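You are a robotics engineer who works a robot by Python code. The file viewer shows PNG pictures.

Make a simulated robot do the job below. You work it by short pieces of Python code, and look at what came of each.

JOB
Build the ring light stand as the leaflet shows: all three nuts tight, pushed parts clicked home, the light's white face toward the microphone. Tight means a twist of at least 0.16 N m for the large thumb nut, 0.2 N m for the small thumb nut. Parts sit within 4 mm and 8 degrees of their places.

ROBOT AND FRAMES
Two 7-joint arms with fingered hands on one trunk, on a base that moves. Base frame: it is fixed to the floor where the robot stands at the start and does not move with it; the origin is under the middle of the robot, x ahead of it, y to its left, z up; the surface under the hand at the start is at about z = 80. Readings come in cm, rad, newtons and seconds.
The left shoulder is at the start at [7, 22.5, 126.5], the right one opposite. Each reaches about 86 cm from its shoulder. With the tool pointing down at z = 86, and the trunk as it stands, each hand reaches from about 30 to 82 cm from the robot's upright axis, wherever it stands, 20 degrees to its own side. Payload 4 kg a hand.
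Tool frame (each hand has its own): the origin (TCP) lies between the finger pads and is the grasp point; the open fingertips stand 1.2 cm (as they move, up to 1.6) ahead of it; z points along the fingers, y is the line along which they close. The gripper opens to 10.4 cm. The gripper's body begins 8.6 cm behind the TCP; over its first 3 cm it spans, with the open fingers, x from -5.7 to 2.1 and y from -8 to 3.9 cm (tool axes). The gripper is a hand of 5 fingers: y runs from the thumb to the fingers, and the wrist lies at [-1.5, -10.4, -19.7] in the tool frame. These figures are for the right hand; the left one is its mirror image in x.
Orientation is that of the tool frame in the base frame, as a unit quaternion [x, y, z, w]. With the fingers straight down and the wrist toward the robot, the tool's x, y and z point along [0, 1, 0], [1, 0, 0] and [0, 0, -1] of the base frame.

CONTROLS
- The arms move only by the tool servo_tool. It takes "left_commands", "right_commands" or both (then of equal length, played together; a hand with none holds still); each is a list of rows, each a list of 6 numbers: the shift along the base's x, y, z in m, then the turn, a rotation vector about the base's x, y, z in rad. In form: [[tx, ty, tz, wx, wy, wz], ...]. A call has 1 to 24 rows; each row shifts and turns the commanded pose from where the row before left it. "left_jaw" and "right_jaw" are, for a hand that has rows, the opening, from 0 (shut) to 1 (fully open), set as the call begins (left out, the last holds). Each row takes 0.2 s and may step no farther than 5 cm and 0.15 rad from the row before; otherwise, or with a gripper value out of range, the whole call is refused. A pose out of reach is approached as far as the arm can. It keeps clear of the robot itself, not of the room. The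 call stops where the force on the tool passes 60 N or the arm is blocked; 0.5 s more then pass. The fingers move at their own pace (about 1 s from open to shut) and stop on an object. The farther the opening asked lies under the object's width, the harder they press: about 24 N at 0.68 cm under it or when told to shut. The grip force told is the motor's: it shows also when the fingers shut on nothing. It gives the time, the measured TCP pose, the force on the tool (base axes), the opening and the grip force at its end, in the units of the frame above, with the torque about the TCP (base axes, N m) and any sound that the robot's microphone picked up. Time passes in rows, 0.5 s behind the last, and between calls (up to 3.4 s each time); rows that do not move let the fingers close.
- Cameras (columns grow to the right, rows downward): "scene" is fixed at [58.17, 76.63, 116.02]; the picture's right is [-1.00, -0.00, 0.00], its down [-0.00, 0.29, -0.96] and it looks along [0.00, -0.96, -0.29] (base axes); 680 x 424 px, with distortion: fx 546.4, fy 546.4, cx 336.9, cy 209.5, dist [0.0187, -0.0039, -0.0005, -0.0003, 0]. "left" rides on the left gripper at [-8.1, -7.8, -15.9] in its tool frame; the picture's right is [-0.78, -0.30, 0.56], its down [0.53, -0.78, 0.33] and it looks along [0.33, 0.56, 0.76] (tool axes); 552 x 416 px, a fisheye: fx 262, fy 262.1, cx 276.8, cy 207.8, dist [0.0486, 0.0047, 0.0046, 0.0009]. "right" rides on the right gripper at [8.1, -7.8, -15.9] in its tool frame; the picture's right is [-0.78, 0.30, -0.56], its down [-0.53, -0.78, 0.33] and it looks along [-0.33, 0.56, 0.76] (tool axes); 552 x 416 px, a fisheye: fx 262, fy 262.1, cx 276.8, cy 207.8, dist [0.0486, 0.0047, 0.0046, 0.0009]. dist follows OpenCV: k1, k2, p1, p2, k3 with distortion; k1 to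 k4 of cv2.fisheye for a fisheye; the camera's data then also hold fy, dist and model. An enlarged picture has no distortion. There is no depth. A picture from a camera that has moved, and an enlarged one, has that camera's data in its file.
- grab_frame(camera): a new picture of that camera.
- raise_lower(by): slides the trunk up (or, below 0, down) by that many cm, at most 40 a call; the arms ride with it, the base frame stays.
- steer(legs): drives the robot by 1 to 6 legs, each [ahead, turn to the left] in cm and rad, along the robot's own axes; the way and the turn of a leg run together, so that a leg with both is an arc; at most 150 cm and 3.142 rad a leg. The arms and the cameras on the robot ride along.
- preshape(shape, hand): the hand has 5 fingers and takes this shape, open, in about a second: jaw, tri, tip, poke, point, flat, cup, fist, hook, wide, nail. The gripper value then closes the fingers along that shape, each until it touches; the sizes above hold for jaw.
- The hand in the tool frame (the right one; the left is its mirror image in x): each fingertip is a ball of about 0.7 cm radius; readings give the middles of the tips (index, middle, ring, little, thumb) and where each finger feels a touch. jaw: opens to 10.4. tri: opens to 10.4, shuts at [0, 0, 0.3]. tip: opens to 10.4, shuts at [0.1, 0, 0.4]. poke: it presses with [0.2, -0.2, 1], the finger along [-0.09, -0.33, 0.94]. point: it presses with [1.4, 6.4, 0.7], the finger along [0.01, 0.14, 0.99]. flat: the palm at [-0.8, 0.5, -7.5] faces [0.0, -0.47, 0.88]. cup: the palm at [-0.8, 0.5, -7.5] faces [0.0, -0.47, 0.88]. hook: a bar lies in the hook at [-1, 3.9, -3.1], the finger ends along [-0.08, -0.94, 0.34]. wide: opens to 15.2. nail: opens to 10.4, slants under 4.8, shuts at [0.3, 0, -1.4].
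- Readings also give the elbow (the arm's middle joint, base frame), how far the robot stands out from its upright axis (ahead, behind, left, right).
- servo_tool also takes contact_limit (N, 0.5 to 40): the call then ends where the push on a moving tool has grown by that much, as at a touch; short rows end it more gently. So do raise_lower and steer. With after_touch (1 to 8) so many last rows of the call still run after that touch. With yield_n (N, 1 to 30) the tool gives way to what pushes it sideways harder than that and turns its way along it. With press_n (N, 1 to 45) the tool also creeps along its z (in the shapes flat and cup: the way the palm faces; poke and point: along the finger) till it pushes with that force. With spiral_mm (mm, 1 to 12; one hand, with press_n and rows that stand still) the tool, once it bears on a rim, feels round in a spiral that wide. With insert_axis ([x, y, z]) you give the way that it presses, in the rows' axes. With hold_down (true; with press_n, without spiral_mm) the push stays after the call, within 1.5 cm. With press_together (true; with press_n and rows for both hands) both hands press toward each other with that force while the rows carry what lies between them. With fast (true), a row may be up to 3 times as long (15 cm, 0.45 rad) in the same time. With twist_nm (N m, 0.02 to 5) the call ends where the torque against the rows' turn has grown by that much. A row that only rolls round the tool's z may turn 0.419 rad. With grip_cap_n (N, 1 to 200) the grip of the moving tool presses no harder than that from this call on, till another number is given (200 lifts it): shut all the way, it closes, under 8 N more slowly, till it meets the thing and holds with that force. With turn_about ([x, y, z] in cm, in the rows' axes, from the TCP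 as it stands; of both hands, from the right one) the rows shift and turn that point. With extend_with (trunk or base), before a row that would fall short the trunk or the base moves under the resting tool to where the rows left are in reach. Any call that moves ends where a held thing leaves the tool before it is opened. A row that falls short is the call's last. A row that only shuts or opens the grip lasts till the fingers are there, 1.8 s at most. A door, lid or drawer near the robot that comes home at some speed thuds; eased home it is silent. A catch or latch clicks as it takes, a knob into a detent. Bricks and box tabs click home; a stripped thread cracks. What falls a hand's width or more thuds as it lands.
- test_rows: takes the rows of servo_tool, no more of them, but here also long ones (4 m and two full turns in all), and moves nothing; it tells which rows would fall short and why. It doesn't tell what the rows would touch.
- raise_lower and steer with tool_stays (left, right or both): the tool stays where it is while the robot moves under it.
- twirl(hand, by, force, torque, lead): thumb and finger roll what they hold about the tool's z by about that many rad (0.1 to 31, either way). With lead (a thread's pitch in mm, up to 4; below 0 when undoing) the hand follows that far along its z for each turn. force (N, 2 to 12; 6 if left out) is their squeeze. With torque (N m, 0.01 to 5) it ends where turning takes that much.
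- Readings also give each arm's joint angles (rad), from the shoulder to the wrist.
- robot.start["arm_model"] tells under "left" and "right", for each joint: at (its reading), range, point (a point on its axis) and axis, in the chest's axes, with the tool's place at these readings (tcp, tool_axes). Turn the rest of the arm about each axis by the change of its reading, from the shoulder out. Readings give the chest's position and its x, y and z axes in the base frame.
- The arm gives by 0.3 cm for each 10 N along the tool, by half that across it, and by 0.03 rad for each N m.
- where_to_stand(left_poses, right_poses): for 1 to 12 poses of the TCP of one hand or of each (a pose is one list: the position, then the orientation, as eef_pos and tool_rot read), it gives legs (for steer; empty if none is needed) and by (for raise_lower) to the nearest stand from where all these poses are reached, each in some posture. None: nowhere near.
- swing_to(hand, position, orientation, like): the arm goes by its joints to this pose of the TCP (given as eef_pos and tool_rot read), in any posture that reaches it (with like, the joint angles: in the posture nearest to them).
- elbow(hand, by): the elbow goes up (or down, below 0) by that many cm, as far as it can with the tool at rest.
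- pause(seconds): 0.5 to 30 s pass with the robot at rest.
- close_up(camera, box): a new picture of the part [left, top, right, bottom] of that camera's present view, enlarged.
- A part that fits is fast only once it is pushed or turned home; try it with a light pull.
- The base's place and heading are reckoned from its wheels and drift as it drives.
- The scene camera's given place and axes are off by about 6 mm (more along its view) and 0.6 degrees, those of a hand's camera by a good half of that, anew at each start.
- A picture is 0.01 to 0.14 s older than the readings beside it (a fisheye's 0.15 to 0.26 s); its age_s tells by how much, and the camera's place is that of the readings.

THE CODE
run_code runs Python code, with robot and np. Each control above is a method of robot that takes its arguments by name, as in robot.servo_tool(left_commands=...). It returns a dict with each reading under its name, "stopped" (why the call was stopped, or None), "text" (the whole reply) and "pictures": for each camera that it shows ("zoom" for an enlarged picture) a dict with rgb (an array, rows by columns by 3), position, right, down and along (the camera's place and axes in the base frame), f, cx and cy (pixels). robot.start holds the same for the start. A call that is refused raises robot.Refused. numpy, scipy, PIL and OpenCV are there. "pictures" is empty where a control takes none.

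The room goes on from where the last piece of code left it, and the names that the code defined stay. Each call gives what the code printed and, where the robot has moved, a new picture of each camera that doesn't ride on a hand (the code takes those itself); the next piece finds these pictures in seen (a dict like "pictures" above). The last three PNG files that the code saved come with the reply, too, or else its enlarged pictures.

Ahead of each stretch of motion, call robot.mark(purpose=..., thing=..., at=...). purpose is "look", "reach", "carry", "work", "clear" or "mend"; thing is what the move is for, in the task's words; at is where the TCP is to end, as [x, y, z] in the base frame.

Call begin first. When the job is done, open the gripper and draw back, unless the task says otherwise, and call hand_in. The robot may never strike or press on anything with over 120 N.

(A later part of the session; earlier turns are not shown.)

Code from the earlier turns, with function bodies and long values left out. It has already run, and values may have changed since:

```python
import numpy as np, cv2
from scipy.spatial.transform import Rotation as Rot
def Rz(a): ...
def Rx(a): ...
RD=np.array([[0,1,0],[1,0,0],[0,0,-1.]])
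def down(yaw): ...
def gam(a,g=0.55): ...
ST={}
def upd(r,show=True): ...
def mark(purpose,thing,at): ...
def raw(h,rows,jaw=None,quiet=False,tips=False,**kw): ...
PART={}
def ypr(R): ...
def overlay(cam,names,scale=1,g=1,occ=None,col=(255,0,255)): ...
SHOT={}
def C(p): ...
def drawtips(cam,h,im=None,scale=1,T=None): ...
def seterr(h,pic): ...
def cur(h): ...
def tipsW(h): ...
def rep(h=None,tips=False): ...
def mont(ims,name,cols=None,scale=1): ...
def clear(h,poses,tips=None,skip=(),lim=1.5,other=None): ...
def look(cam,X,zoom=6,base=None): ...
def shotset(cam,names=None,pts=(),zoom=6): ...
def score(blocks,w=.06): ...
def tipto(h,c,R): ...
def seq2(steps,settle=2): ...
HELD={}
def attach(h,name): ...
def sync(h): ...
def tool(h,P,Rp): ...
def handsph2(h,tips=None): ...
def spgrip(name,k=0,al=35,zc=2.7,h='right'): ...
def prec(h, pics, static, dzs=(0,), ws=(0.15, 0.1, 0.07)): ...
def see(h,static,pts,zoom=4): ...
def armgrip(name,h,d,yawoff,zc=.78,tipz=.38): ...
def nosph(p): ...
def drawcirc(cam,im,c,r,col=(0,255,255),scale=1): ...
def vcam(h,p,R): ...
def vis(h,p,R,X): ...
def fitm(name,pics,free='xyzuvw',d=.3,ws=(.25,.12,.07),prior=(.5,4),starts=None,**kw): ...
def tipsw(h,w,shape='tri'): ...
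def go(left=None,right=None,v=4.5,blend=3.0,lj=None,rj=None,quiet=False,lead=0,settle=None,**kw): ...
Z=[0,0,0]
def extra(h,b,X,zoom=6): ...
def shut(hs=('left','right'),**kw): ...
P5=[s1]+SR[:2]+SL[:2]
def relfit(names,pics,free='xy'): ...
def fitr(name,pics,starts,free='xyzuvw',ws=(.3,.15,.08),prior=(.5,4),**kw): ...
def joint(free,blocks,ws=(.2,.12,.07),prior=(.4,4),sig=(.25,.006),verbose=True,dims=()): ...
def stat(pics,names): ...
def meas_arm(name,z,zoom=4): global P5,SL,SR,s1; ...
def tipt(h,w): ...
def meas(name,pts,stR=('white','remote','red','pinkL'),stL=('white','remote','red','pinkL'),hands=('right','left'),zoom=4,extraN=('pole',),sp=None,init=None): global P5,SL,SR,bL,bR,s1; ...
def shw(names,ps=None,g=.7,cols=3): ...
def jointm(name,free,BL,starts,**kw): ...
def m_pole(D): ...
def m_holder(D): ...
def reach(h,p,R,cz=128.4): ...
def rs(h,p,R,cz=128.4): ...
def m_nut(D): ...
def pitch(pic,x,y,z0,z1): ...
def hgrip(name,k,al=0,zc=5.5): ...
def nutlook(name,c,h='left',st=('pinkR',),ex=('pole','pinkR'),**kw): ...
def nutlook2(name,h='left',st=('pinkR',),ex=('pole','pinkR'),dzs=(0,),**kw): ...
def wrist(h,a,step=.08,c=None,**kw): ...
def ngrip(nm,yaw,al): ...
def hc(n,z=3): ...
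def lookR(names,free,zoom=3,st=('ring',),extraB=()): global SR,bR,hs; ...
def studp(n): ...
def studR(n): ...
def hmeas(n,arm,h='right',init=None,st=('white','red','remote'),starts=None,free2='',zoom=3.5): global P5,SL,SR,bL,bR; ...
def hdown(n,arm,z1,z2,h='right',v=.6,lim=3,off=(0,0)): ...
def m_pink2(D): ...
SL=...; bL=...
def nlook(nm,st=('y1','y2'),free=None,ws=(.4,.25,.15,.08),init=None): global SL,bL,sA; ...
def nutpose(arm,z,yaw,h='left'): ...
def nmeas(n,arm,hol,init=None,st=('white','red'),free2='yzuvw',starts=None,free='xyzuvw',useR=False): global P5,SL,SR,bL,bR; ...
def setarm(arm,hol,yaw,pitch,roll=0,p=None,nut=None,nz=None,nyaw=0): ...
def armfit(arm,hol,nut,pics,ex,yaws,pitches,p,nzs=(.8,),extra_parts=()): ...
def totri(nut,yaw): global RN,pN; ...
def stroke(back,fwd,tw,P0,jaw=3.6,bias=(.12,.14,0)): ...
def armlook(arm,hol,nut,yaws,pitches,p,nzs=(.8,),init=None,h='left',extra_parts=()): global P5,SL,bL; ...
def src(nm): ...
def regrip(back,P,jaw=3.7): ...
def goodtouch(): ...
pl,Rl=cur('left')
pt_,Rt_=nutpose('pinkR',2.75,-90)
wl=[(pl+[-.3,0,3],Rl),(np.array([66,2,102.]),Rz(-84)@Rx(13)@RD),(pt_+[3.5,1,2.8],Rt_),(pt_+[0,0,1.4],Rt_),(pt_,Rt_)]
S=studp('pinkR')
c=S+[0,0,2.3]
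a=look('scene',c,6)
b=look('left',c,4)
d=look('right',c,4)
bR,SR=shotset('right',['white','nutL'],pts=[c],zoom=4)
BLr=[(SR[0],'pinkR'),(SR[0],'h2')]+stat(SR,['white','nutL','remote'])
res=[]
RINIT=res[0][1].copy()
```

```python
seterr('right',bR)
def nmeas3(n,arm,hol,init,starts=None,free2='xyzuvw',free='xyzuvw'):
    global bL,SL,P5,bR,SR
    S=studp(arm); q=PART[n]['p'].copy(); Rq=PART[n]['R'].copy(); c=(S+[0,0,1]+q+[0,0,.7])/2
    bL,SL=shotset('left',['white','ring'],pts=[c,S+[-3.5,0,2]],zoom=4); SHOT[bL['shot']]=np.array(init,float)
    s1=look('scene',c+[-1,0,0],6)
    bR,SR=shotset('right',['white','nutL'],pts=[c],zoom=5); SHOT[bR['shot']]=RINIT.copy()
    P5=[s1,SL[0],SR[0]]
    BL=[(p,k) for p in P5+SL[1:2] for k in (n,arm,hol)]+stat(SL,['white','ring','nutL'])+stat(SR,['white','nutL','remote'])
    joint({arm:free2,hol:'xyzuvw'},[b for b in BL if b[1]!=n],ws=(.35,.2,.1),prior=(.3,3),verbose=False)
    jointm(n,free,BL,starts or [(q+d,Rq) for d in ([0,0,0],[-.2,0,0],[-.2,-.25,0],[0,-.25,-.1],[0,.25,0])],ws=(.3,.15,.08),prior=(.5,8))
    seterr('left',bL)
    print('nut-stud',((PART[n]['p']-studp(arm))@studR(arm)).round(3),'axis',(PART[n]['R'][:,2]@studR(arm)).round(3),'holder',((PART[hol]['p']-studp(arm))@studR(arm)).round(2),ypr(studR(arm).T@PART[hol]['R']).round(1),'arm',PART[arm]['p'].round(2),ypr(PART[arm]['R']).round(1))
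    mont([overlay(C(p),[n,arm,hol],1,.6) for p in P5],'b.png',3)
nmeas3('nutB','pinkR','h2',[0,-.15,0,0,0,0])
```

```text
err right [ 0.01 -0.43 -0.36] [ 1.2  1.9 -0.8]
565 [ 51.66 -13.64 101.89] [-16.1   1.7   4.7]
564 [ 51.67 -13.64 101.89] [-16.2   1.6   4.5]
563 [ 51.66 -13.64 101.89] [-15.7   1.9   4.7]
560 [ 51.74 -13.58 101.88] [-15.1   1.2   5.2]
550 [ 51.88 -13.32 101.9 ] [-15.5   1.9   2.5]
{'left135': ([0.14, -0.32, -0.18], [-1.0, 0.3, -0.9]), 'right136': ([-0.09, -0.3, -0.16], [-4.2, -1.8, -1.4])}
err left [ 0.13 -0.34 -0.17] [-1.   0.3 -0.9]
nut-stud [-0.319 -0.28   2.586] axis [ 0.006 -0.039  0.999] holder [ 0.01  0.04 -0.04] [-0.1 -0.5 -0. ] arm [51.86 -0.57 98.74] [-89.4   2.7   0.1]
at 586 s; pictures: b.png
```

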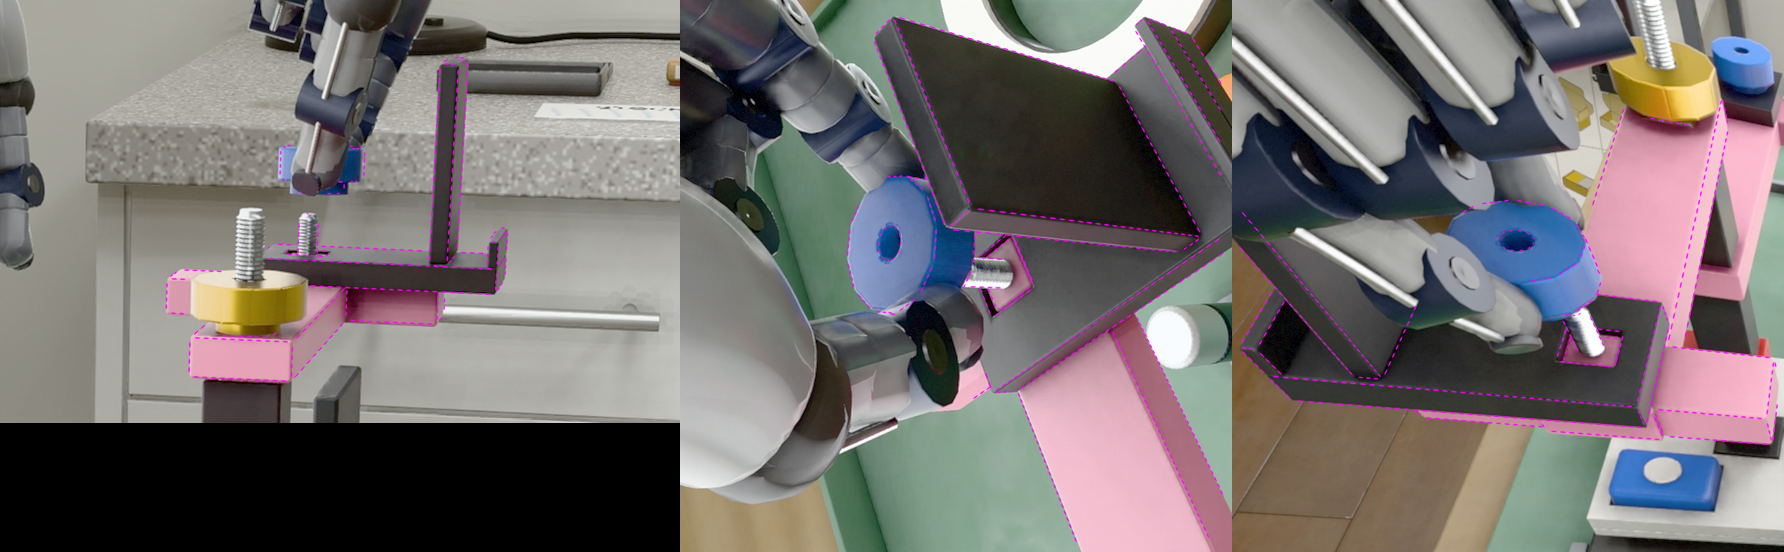

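```python
attach('left','nutB')
p1,R1=nutpose('pinkR',2.2,-90); p1=p1+[-.05,-.05,0]
print((p1-cur('left')[0]).round(2))
go([(p1,R1)],v=.25,contact_limit=3); sync('left')
nmeas3('nutB','pinkR','h2',SHOT[bL['shot']],starts=[(PART['nutB']['p']+d,PART['nutB']['R']) for d in ([0,0,0],[.2,0,0],[0,.2,0],[0,-.2,0])])
```

```text
[ 0.26  0.29 -0.37]
left p [ 52.14 -13.52 102.53] ypr [-89.9   1.3  14.4] F [ 0.1 -0.9  0. ] M [0.02 0.04 0.03] w 1.94 g 5.6 q [ 1.83  0.11 -2.03  1.81  1.29 -0.51  0.26] el [ 47.  24. 136.]
   t: 588.3 | left_mean force: [-0.29, -0.17, 0.22] | left_touch: [[-0.09, 1.38, 0.35], -, -, -, [0.05, -1.1, 0.21]] | right_mean force: [-0.01, 0.2, -0.06] | left joints allow a turn about the tool's z of: [0.0, -2.443] | chest position: [7.81, -1.85, 128.45]
541 [ 52.01 -13.52 101.45] [-15.6   0.7   3. ]
541 [ 52.01 -13.52 101.44] [-15.7   0.8   2.6]
540 [ 52.02 -13.51 101.45] [-15.5   0.8   3.4]
540 [ 52.   -13.48 101.46] [-15.5   2.    4.6]
{'left137': ([0.13, -0.38, -0.01], [-2.3, 2.0, -2.4]), 'right138': ([-0.05, -0.33, -0.2], [-3.5, -1.4, -1.1])}
err left [ 0.09 -0.44 -0.02] [-2.3  2.  -2.4]
nut-stud [ 0.028 -0.16   2.125] axis [-0.    -0.005  1.   ] holder [ 0.    0.05 -0.05] [-0.2 -0.4 -0.1] arm [51.86 -0.59 98.76] [-89.4   2.8   0.1]
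at 588 s; pictures: scene, b.png
```

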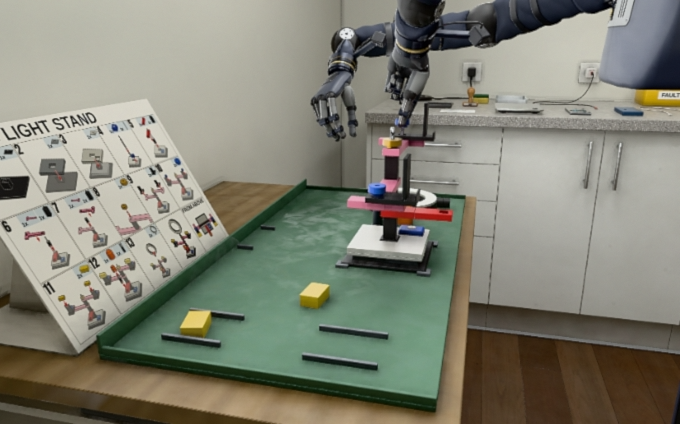

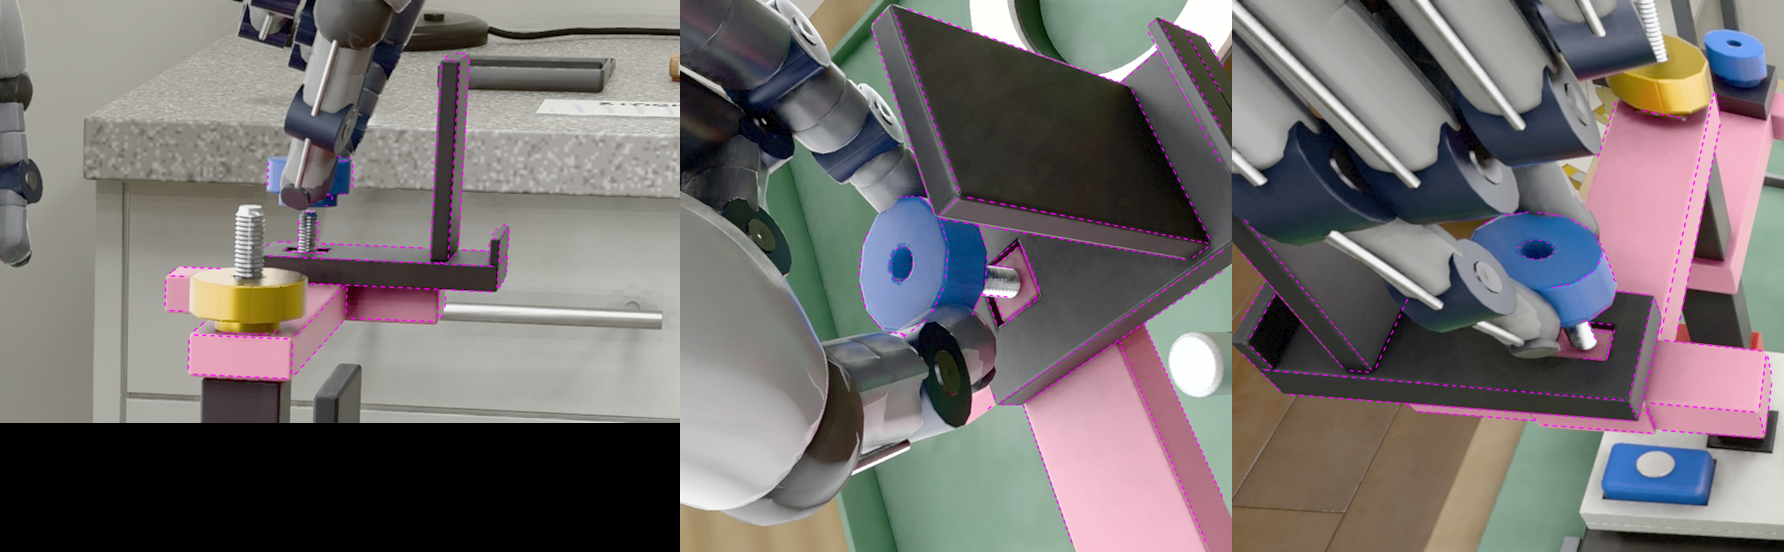

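```python
A=studR('pinkR')[:,2]
rows=[[-.01,.08,-.02],[-.01,.07,-.03],Z]+[list(-A*.13)]*7+[Z]
r=raw('left',rows,tips=True,contact_limit=2.5); attach_=HELD['left']; sync('left')
nmeas3('nutB','pinkR','h2',SHOT[bL['shot']],starts=[(studp('pinkR')+A*z,PART['nutB']['R']) for z in (1.2,1.55,1.9)]+[(PART['nutB']['p'],PART['nutB']['R'])])
```

```text
left p [ 52.03 -13.32 101.85] ypr [-90.    1.2  14.3] F [-0.1 -0.3  0.3] M [ 0.    0.04 -0.05] w 1.79 g 4.9 q [ 1.81  0.12 -2.04  1.81  1.26 -0.51  0.28] el [ 47.  25. 135.]
  tips [[0.03, 1.83, 0.38], [0.82, -0.3, -5.77], [2.45, -0.54, -6.47], [3.73, -0.63, -7.05], [-0.03, -1.57, 0.29]]
   t: 591.0 | left_touch: [[-0.04, 1.4, 0.34], -, -, -, [0.1, -1.21, 0.28]] | left joints allow a turn about the tool's z of: [0.0, -2.443] | chest position: [7.8, -1.85, 128.45]
522 [ 52.13 -13.27 100.61] [-15.9  -0.4   0.5]
519 [ 52.09 -13.27 100.64] [-15.9   1.6   0.8]
518 [ 52.04 -13.21 100.67] [-15.8   2.5   2. ]
505 [ 52.14 -13.5  101.3 ] [-16.4  -1.5  -4.1]
{'left139': ([0.24, -0.37, 0.01], [-3.4, 5.2, -1.9]), 'right140': ([-0.01, -0.19, -0.14], [-6.8, -1.0, 0.0])}
err left [ 0.16 -0.44 -0.03] [-3.4  5.2 -1.9]
nut-stud [0.028 0.021 1.204] axis [-0.007  0.037  0.999] holder [ 0.02  0.05 -0.04] [-0.2 -0.5  0. ] arm [51.89 -0.58 98.78] [-89.    2.5   0.1]
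at 591 s; pictures: scene, b.png
```

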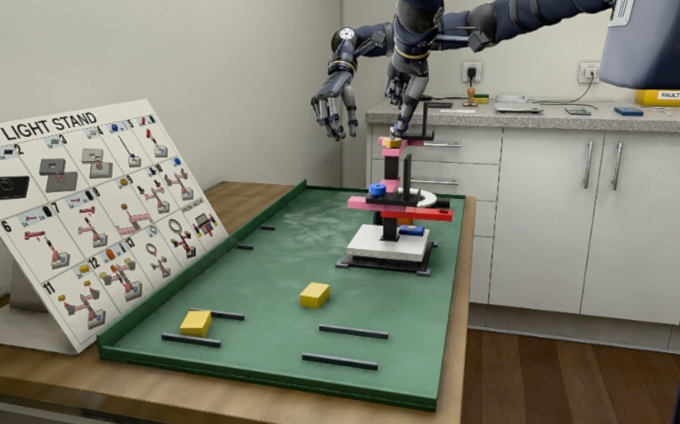

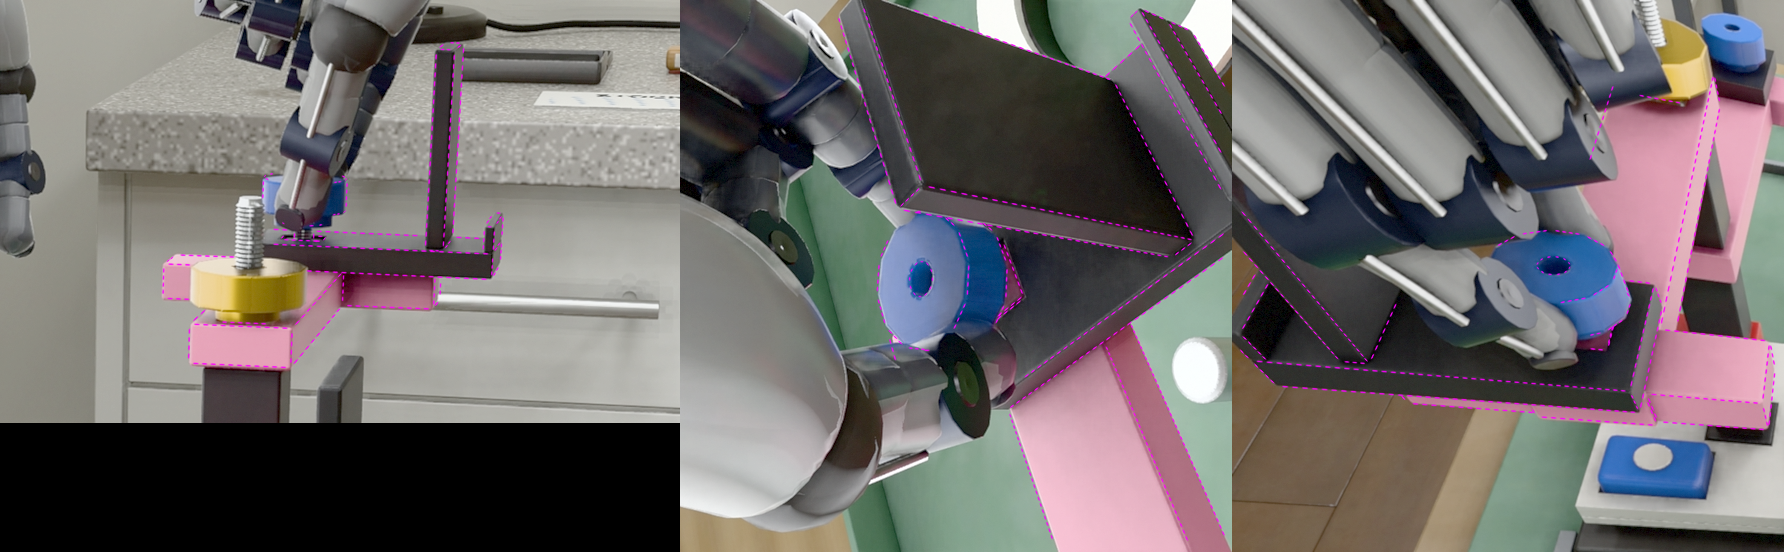

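```python
HELD.pop('left',None)
A=studR('pinkR')[:,2]; RN=Rot.from_rotvec(np.cross([0,0,1],A)).as_matrix()@down(-90); pN=studp('pinkR')+A*(1.19+.88+.35)
PART['nutB']['p']=studp('pinkR')+A*1.19
print(pN.round(2),(pN-cur('left')[0]).round(2)); clear('left',[(pN,RN),(pN-A*.45,RN)],tipt('left',3.4),lim=2)
mark('work','small thumb nut (right)',pN)
go([(pN,RN)],v=1.2,lj=3.5/10.4,lead=2,contact_limit=4)
nmeas3('nutB','pinkR','h2',SHOT[bL['shot']],starts=[(studp('pinkR')+A*z,PART['nutB']['R']) for z in (1.2,)])
print('tcp-nut',((cur('left')[0]-PART['nutB']['p'])@studR('pinkR')).round(2),'tips',((tipsW('left')-PART['nutB']['p'])@studR('pinkR'))[[0,4]].round(2).tolist())
```

```text
[ 52.1  -13.35 101.83] [ 0.   -0.02 -0.01]
clear left {'pinkR': (1.02, 'thumb8', 1), 'nutB': (0.4, 'thumb8', 0), 'h2': (0.27, 'index8', 1)}
left p [ 52.24 -13.32 101.73] ypr [-89.9   2.5  -0. ] F [ 0.6  0.  -1.1] M [-0.    0.01  0.01] w 3.22 g 0.1 q [ 1.69  0.15 -1.89  1.63  1.77 -0.67 -0.18] el [ 48.  26. 131.]
   t: 595.3 | left_mean force: [0.0, -0.14, -0.09] | right_mean force: [-0.02, -0.17, 0.02] | left joints allow a turn about the tool's z of: [1.571, -0.175] | chest position: [7.83, -1.91, 128.2]
588 [ 52.08 -13.27 100.5 ] [-15.7   0.4   2.5]
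{'left141': ([0.17, -0.23, -0.15], [-1.4, 0.8, -1.1]), 'right142': ([-0.07, -0.27, -0.18], [-4.4, -2.4, -0.4])}
err left [ 0.15 -0.26 -0.15] [-1.4  0.8 -1.1]
nut-stud [-0.    -0.019  1.129] axis [-0.005  0.001  1.   ] holder [ 0.    0.   -0.05] [ 0.2 -0.4 -0.3] arm [51.89 -0.54 98.76] [-89.2   2.6   0. ]
tcp-nut [0.16 0.18 1.1 ] tips [[0.13, -2.39, 0.63], [0.23, 2.63, 0.75]]
at 595 s; pictures: scene, b.png
```

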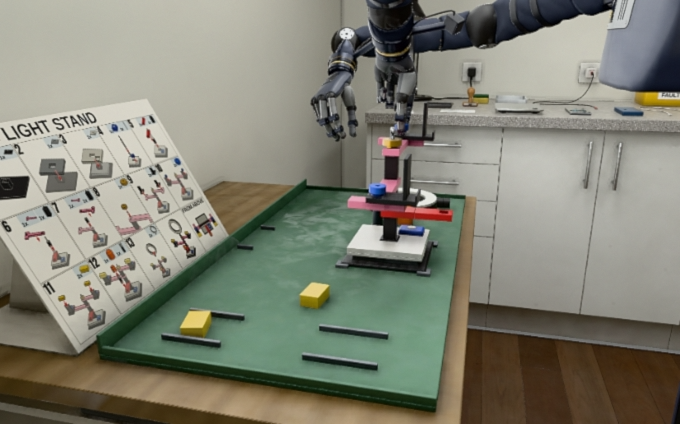

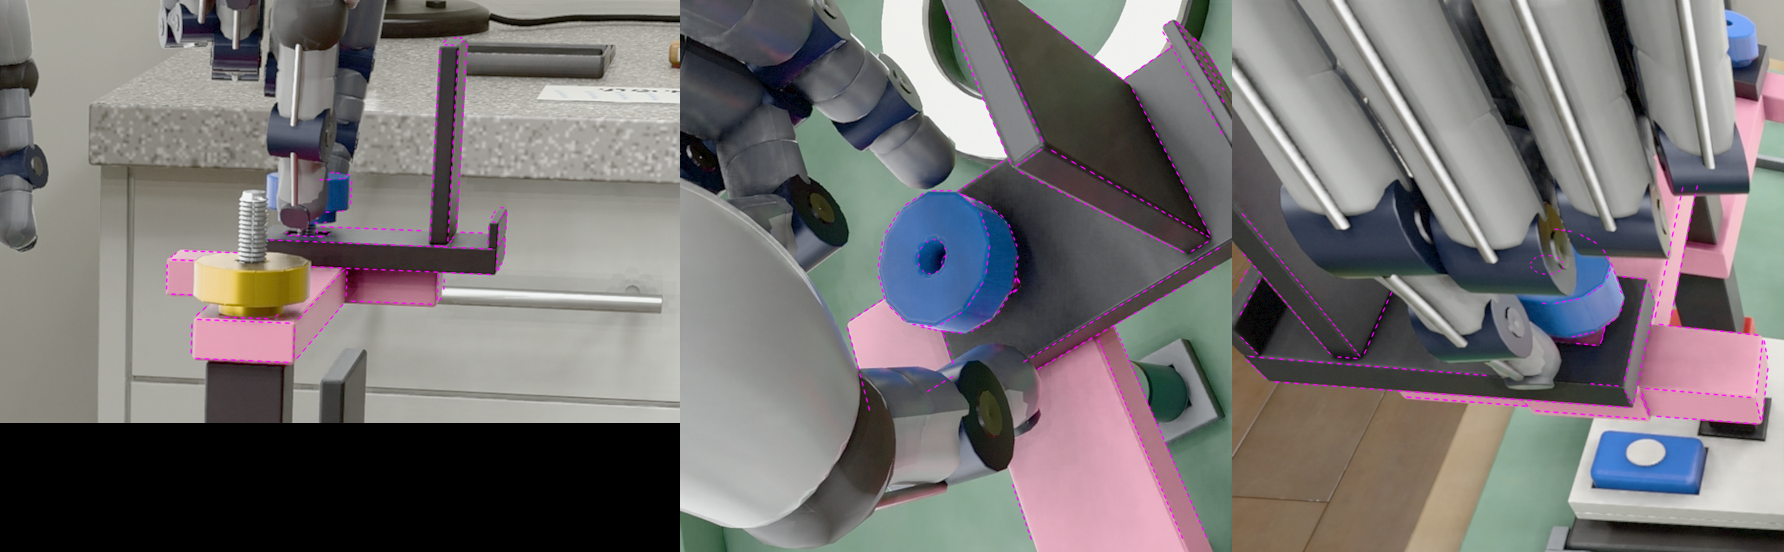

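```python
raw('left',[[-.04,-.05,.04],[-.04,-.05,.04]],quiet=True); print(((cur('left')[0]-PART['nutB']['p'])@studR('pinkR')).round(2))
r=upd(robot.twirl(hand='left',by=12,force=8,torque=.1,lead=.8)); rep('left',True)
nmeas3('nutB','pinkR','h2',SHOT[bL['shot']],starts=[(studp('pinkR')+A*z,studR('pinkR')@Rz(a)) for z in (1.1,.9) for a in (0,15)])
print('tcp-nut',((cur('left')[0]-PART['nutB']['p'])@studR('pinkR')).round(2),'tips',((tipsW('left')-PART['nutB']['p'])@studR('pinkR'))[[0,4]].round(2).tolist())
```

```text
[-0.04  0.05  1.24]
left p [ 52.03 -13.21 101.57] ypr [-90.    2.8   0.2] F [-1.1 -0.1  0.1] M [0.05 0.01 0.  ] w 2.55 g 0.2 q [ 1.69  0.14 -1.89  1.63  1.77 -0.67 -0.18] el [ 47.  26. 131.]
  tips [[0.02, 2.11, 0.51], [0.81, -0.22, -5.09], [2.31, -0.62, -5.93], [3.75, -0.64, -6.52], [-0.02, -2.29, 0.36]]
   t: 634.2 | left_mean force: [-0.45, -1.22, 0.03] | right_mean force: [0.2, 0.17, 0.03] | chest position: [7.83, -1.91, 128.2] | fingers rolled: 12.008 | strokes: 18
576 [ 52.13 -13.28 100.25] [ 0.4 -0.3  2.1]
574 [ 52.13 -13.28 100.25] [ 0.8 -0.5  2.2]
572 [ 52.14 -13.27 100.26] [15.6 -1.4  2.1]
568 [ 52.12 -13.22 100.27] [15.9 -1.6  5.1]
{'left143': ([0.19, -0.33, -0.08], [-1.3, 0.8, -1.4]), 'right144': ([-0.05, -0.32, -0.24], [-2.3, -2.2, 0.4])}
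err left [ 0.17 -0.36 -0.08] [-1.3  0.8 -1.4]
nut-stud [0.004 0.003 0.871] axis [-0.014  0.006  1.   ] holder [ 0.    0.05 -0.11] [ 0.3 -0.8  0.6] arm [51.91 -0.59 98.74] [-89.1   2.4  -0.4]
tcp-nut [-0.1   0.03  1.39] tips [[-0.1, -2.07, 0.86], [-0.08, 2.33, 1.05]]
at 634 s; pictures: scene, b.png
```

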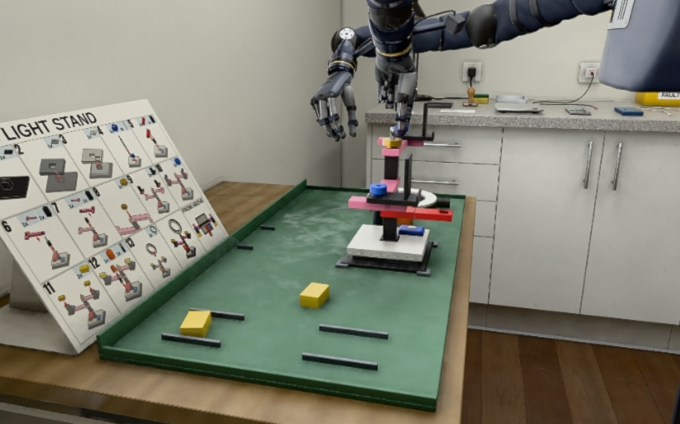

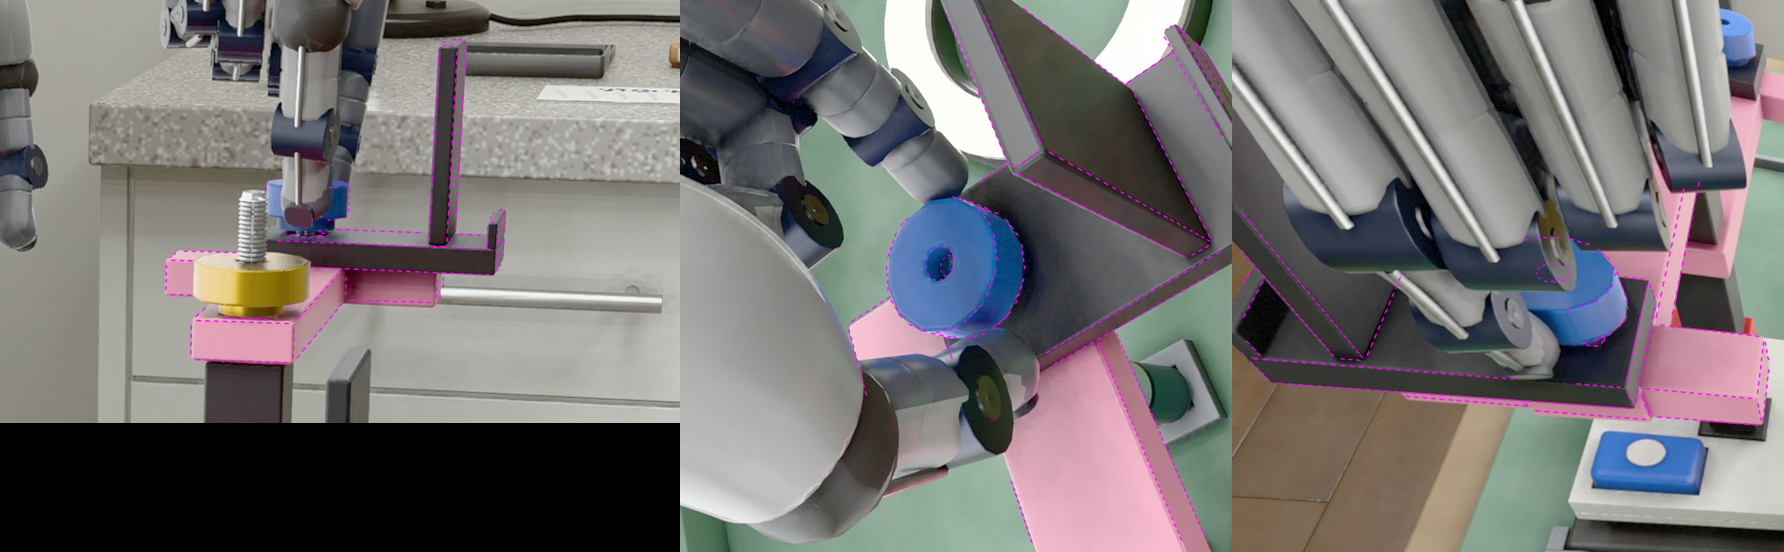

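```python
r=upd(robot.twirl(hand='left',by=13.5,force=8,torque=.1,lead=1.0)); rep('left',True)
nmeas3('nutB','pinkR','h2',SHOT[bL['shot']],starts=[(studp('pinkR')+A*z,studR('pinkR')@Rz(a)) for z in (.7,.85) for a in (0,15)])
print('tcp-nut',((cur('left')[0]-PART['nutB']['p'])@studR('pinkR')).round(2),'tips',((tipsW('left')-PART['nutB']['p'])@studR('pinkR'))[[0,4]].round(2).tolist())
```

```text
left p [ 51.94 -13.37 101.45] ypr [-90.    2.8   0.2] F [ 0.4 -0.3  0. ] M [-0.02 -0.03  0.02] w 3.1 g 0.1 q [ 1.68  0.14 -1.9   1.63  1.76 -0.66 -0.18] el [ 48.  26. 131.]
  tips [[-0.18, 2.14, 0.43], [0.9, -0.33, -4.96], [2.55, -0.7, -5.94], [3.69, -0.65, -6.65], [0.09, -2.2, 0.3]]
   t: 676.6 | left_mean force: [-0.17, -0.67, 0.21] | right_mean force: [-0.08, -0.15, -0.05] | chest position: [7.83, -1.92, 128.2] | fingers rolled: 13.456 | strokes: 20
486 [ 52.13 -13.3  100.06] [1.  0.2 1.3]
486 [ 52.15 -13.26 100.05] [15.8 -1.   2.3]
486 [ 52.13 -13.3  100.06] [0.9 0.2 1.2]
485 [ 52.15 -13.26 100.06] [15.6 -1.2  2.4]
{'right146': ([-0.09, -0.32, -0.22], [-2.4, -0.9, -3.2]), 'left145': ([0.13, -0.28, 0.1], [-3.5, -0.5, -3.2])}
err left [ 0.12 -0.36  0.13] [-3.5 -0.5 -3.2]
nut-stud [-0.003 -0.015  0.69 ] axis [-0.002  0.021  1.   ] holder [-0.    0.02 -0.11] [-0.3 -0.5  0.7] arm [51.93 -0.59 98.73] [-89.1   2.4  -0.3]
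tcp-nut [-0.25  0.    1.6 ] tips [[-0.46, -2.13, 1.16], [-0.12, 2.2, 1.32]]
at 677 s; pictures: scene, b.png
```

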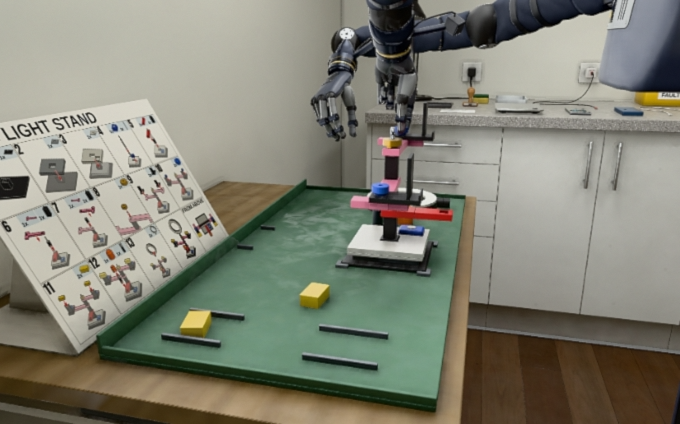

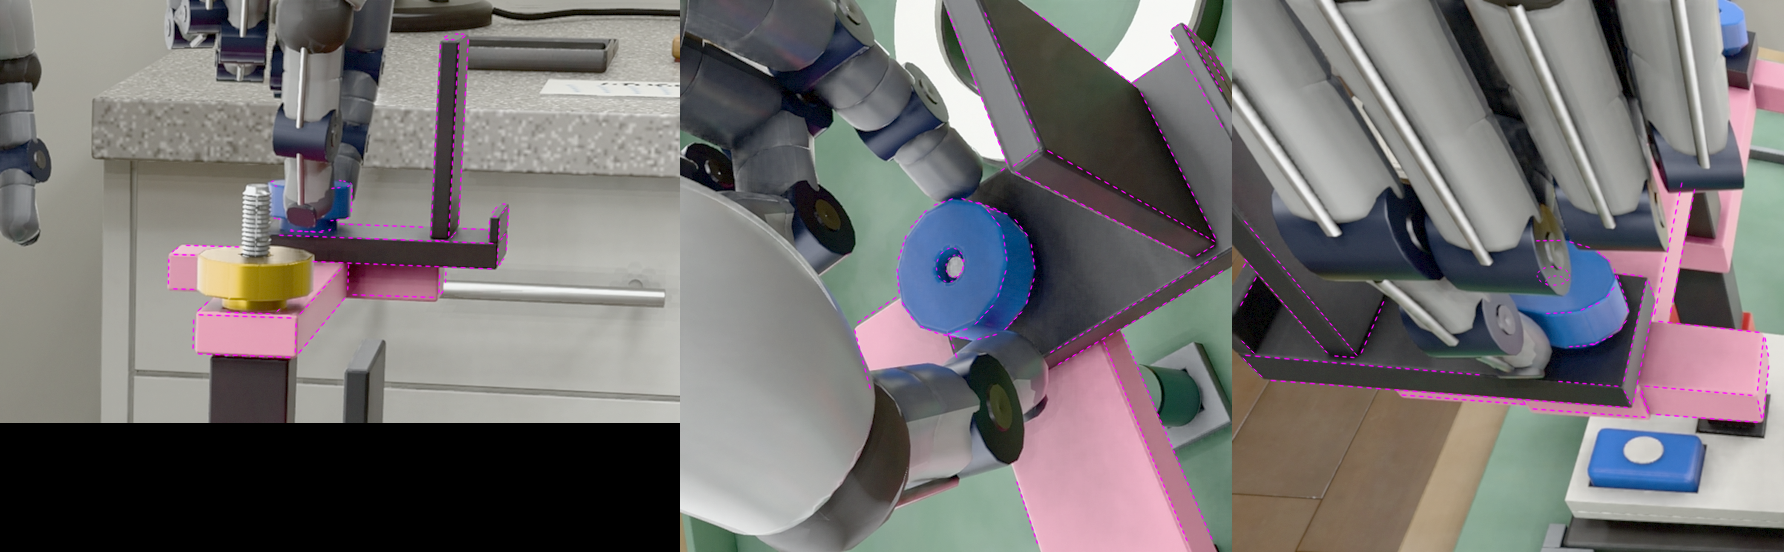

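```python
PART['nutB']['R']=studR('pinkR')@Rz(0)
wl,ok=totri('nutB',-66); print(ok,pN.round(2))
```

```text
clear left {}
clear left {'pinkR': (0.99, 'index8', 3), 'nutB': (0.64, 'thumb8', 1), 'h2': (0.24, 'index8', 3)}
14 rows: every row is in reach
left fingertips at the last pose, as now bent (base frame): [[46.4, -26.3, 100.7], [48.4, -25.1, 106.2], [49.9, -25.7, 107.1], [50.9, -26.5, 107.8], [49.0, -22.9, 101.0]]
True [ 52.14 -13.35 101.37]
at 677 s; pictures: scene
```

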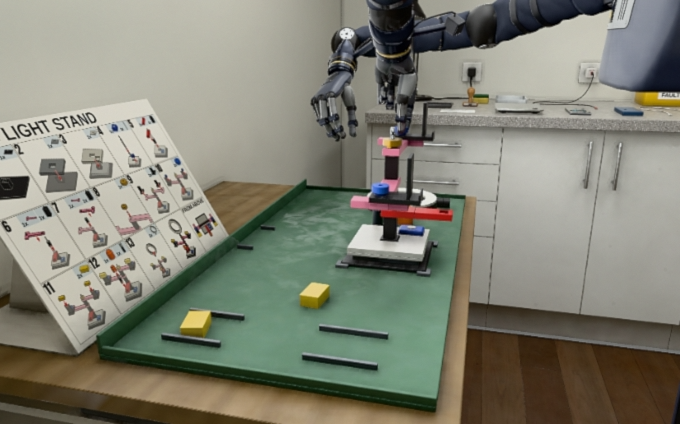

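```python
pl,Rl=cur('left')
mark('reach','small thumb nut (right)',pN)
go([(pl+[0,0,1.4],Rl),(pN+[0,0,2.4],RN)],v=2,blend=.8,lj=3.8/10.4,quiet=True,settle=0)
upd(robot.preshape(shape='tri',hand='left'))
go([(pN+[0,0,-.05],RN)],v=.7,lj=3.7/10.4,lead=3,contact_limit=4)
nmeas3('nutB','pinkR','h2',[.15,-.28,-.05,0,0,0],starts=[(studp('pinkR')+A*z,studR('pinkR')@Rz(a)) for z in (.7,) for a in (0,15)])
print('tcp-nut',((cur('left')[0]-PART['nutB']['p'])@studR('pinkR')).round(2),'tips',((tipsW('left')-PART['nutB']['p'])@studR('pinkR'))[[0,1,4]].round(2).tolist())
mont([drawtips(C(p),'left',overlay(C(p),['nutB','h2'],1,.6)) for p in P5],'b.png',3)
```

```text
left p [ 52.12 -13.29 101.41] ypr [-66.    2.4   0.6] F [0.1 0.1 0. ] M [ 0.01 -0.02 -0.02] w 3.66 g 0.1 q [ 1.78  0.11 -2.    1.77  1.27 -0.62  0.72] el [ 47.  24. 134.]
   t: 684.2 | left_mean force: [0.18, 0.23, -0.01] | right_mean force: [0.26, -0.01, 0.04] | left joints allow a turn about the tool's z of: [0.175, -1.92] | chest position: [7.9, -1.97, 128.29]
575 [ 52.11 -13.27 100.08] [0.8 0.2 2.3]
574 [ 52.13 -13.27 100.05] [15.9 -0.7  2.4]
{'left147': ([0.07, -0.13, -0.15], [-0.9, -1.7, -0.2]), 'right148': ([-0.06, -0.28, -0.18], [-3.8, -0.5, -2.8])}
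err left [ 0.09 -0.14 -0.13] [-0.9 -1.7 -0.2]
nut-stud [-0.063 -0.045  0.655] axis [-0.028 -0.002  1.   ] holder [-0.02 -0.02 -0.15] [-0.3 -2.2  0.6] arm [51.91 -0.54 98.73] [-89.1   2.2  -1.8]
tcp-nut [-0.04  0.23  1.06] tips [[0.21, -2.38, 0.69], [1.78, -1.72, 0.67], [-1.07, 2.67, 0.74]]
at 684 s; pictures: scene, b.png
```

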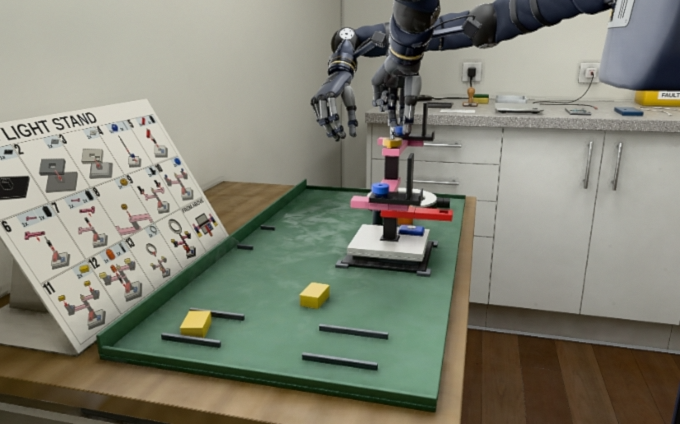

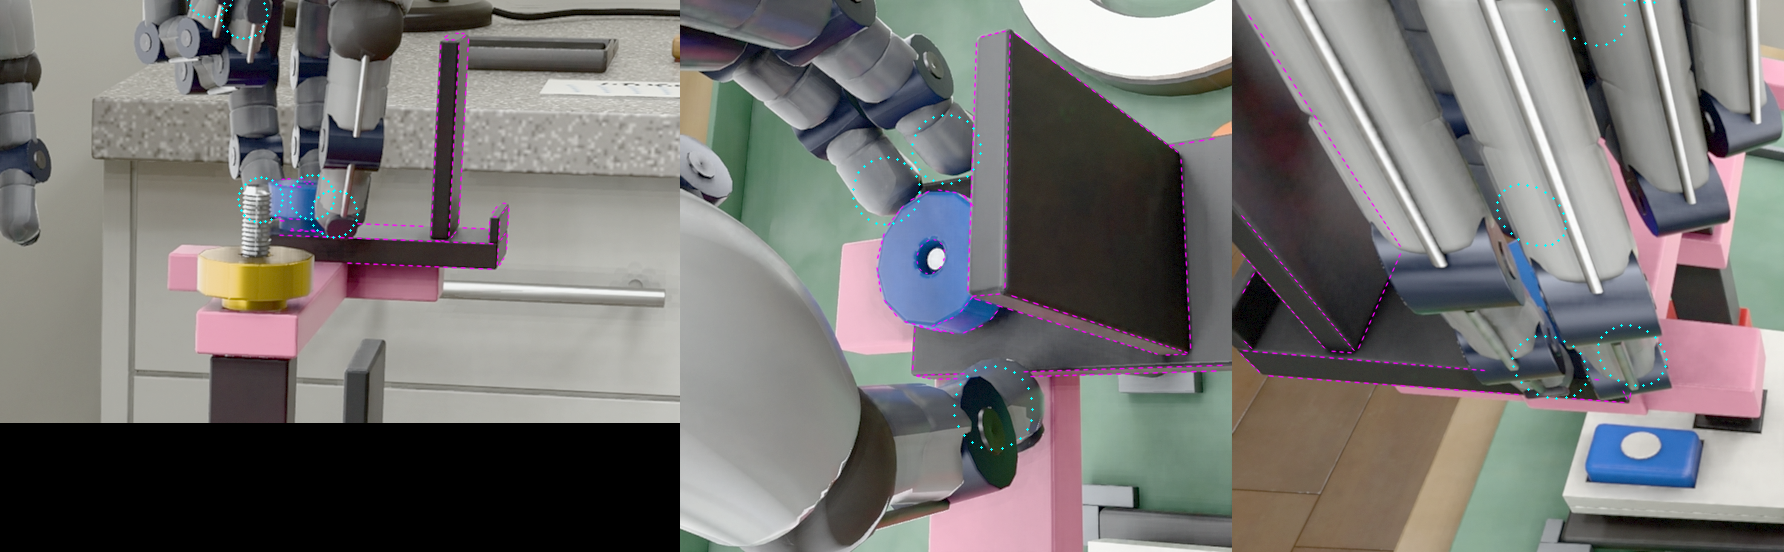

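```python
raw('left',[[.03,-.06,.05],[.03,-.06,.05],Z],jaw=2.9/10.4,quiet=True); print(((cur('left')[0]-PART['nutB']['p'])).round(2),ST['left']['F'].round(1))
mark('work','small thumb nut (right)',cur('left')[0]); P0=ST['left']['p'].copy()
upd(robot.servo_tool(left_commands=[[0.]*6],left_jaw=0.0,grip_cap_n=24))
def wristA(a,A,step=.05,**kw):
    n=int(np.ceil(abs(a)/step)); return raw('left',[[0,0,0,*(-A*a/n)]]*n+[Z,Z],tips=True,**kw)
A=-cur('left')[1][:,2]
if goodtouch() and np.linalg.norm(ST['left']['F'])<5:
    r=wristA(.97,A,step=.055,twist_nm=.3,contact_limit=7); goodtouch()
```

```text
[0.04 0.11 1.09] [ 0.7  0.2 -0.4]
touch [[-0.6, 1.14, 0.39], [0.73, 1.08, 0.38], None, None, [0.0, -1.16, 0.24]] F [ 0.4 -0.5  0. ] M [-0.07 -0.02 -0.06]
left p [ 51.93 -13.35 101.27] ypr [-120.7    2.1   -1.5] F [-2.6  1.8 -0.1] M [-0.04  0.    0.25] w 1.42 g 24.0 q [ 1.51  0.06 -1.7   1.34  2.06 -1.07 -0.99] el [ 48.  23. 126.]
  tips [[-0.92, 1.47, 0.36], [0.86, 1.41, 0.42], [2.55, -0.45, -6.58], [3.74, -0.48, -6.95], [-0.01, -1.6, 0.14]]
   t: 694.1 | left_mean force: [-0.78, 2.63, 0.2] | left_touch: [[-0.68, 1.13, 0.44], [0.6, 1.07, 0.45], -, -, [-0.04, -1.25, 0.19]] | right_mean force: [0.3, -0.04, 0.06] | left joints allow a turn about the tool's z of: [1.047, -0.698] | chest position: [7.72, -1.84, 128.22]
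touch [[-0.68, 1.13, 0.44], [0.6, 1.07, 0.45], None, None, [-0.04, -1.25, 0.19]] F [-2.6  1.8 -0.1] M [-0.04  0.    0.25]
at 694 s; pictures: scene
```

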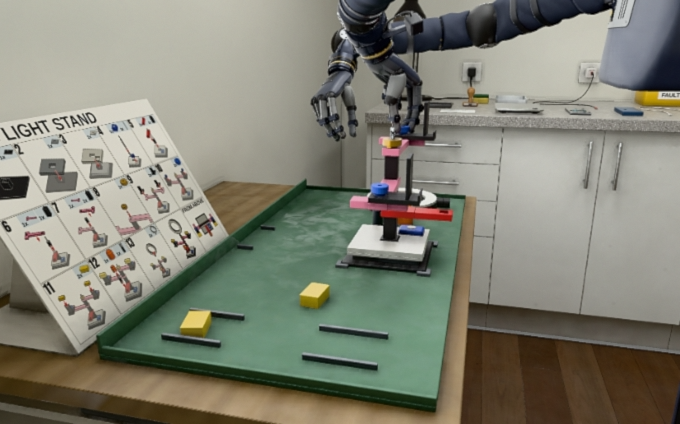

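```python
S=studp('pinkR'); a=look('scene',S+[-1,0,2],6); b=look('left',S+[-1,0,1.5],3); d=look('right',S+[-1,0,2],3)
mont([gam(p['rgb'],.6) for p in (a,b,d)],'b.png',3)
print((ST['left']['p']-P0).round(2))
```

```text
[-0.22 -0.2   0.1 ]
at 694 s; pictures: b.png
```

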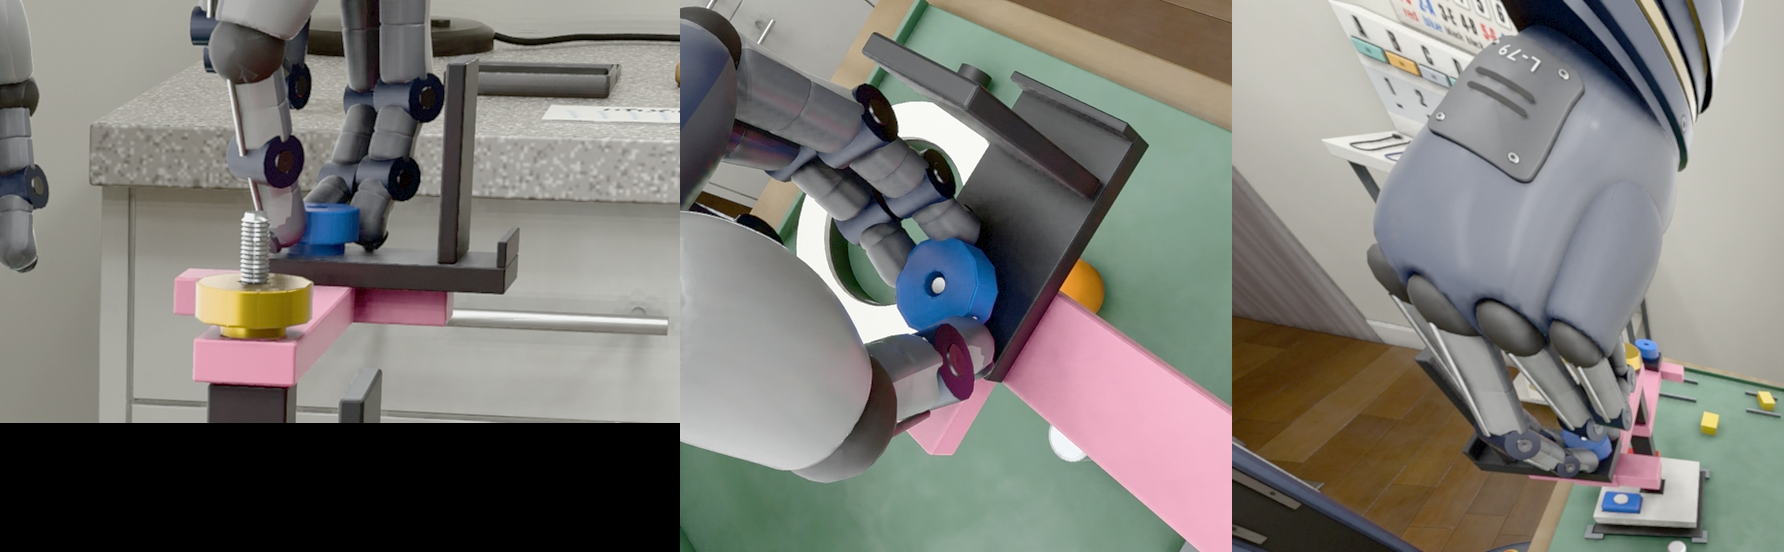

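```python
P1=ST['left']['p'].copy(); n=5; d=np.array([-.08,-.03,.1])/n
raw('left',[Z,Z]+[[*d,*(A*.55/n)]]*n+[Z],jaw=2.9/10.4,quiet=True); print((ST['left']['p']-P1).round(2),ST['left']['F'].round(1))
nmeas3('nutB','pinkR','h2',[.15,-.28,-.05,0,0,0],starts=[(studp('pinkR')+A*z+[dx,0,0],studR('pinkR')@Rz(a)) for z in (.7,) for a in (0,15) for dx in (0,-.3)],free2='xyzw')
print('tcp-nut',((cur('left')[0]-PART['nutB']['p'])@studR('pinkR')).round(2),'tips',((tipsW('left')-PART['nutB']['p'])@studR('pinkR'))[[0,1,4]].round(2).tolist())
mont([drawtips(C(p),'left',overlay(C(p),['nutB','h2'],1,.6)) for p in P5],'b.png',3)
```

```text
[0.16 0.11 0.16] [ 0.1 -0.9 -0.6]
467 [ 52.04 -13.26 100.07] [16.  -0.8  2.7]
467 [ 52.04 -13.26 100.08] [15.7 -0.8  2.7]
465 [ 52.03 -13.27 100.08] [1.1 0.1 2.6]
465 [ 52.03 -13.27 100.07] [1.2 0.1 2.5]
{'right150': ([-0.19, -0.37, -0.04], [-3.1, -1.9, -2.4]), 'left149': ([0.11, -0.25, -0.11], [-3.7, -0.1, -3.4])}
err left [ 0.09 -0.33 -0.08] [-3.7 -0.1 -3.4]
nut-stud [ 0.002 -0.008  0.642] axis [-0.033 -0.011  0.999] holder [ 0.02 -0.02 -0.16] [-0.5 -2.   0.8] arm [51.92 -0.57 98.73] [-89.7   2.2  -1.8]
tcp-nut [-0.   -0.12  1.41] tips [[-0.87, -2.33, 0.91], [0.85, -2.14, 1.02], [0.04, 2.18, 1.14]]
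at 697 s; pictures: scene, b.png
```

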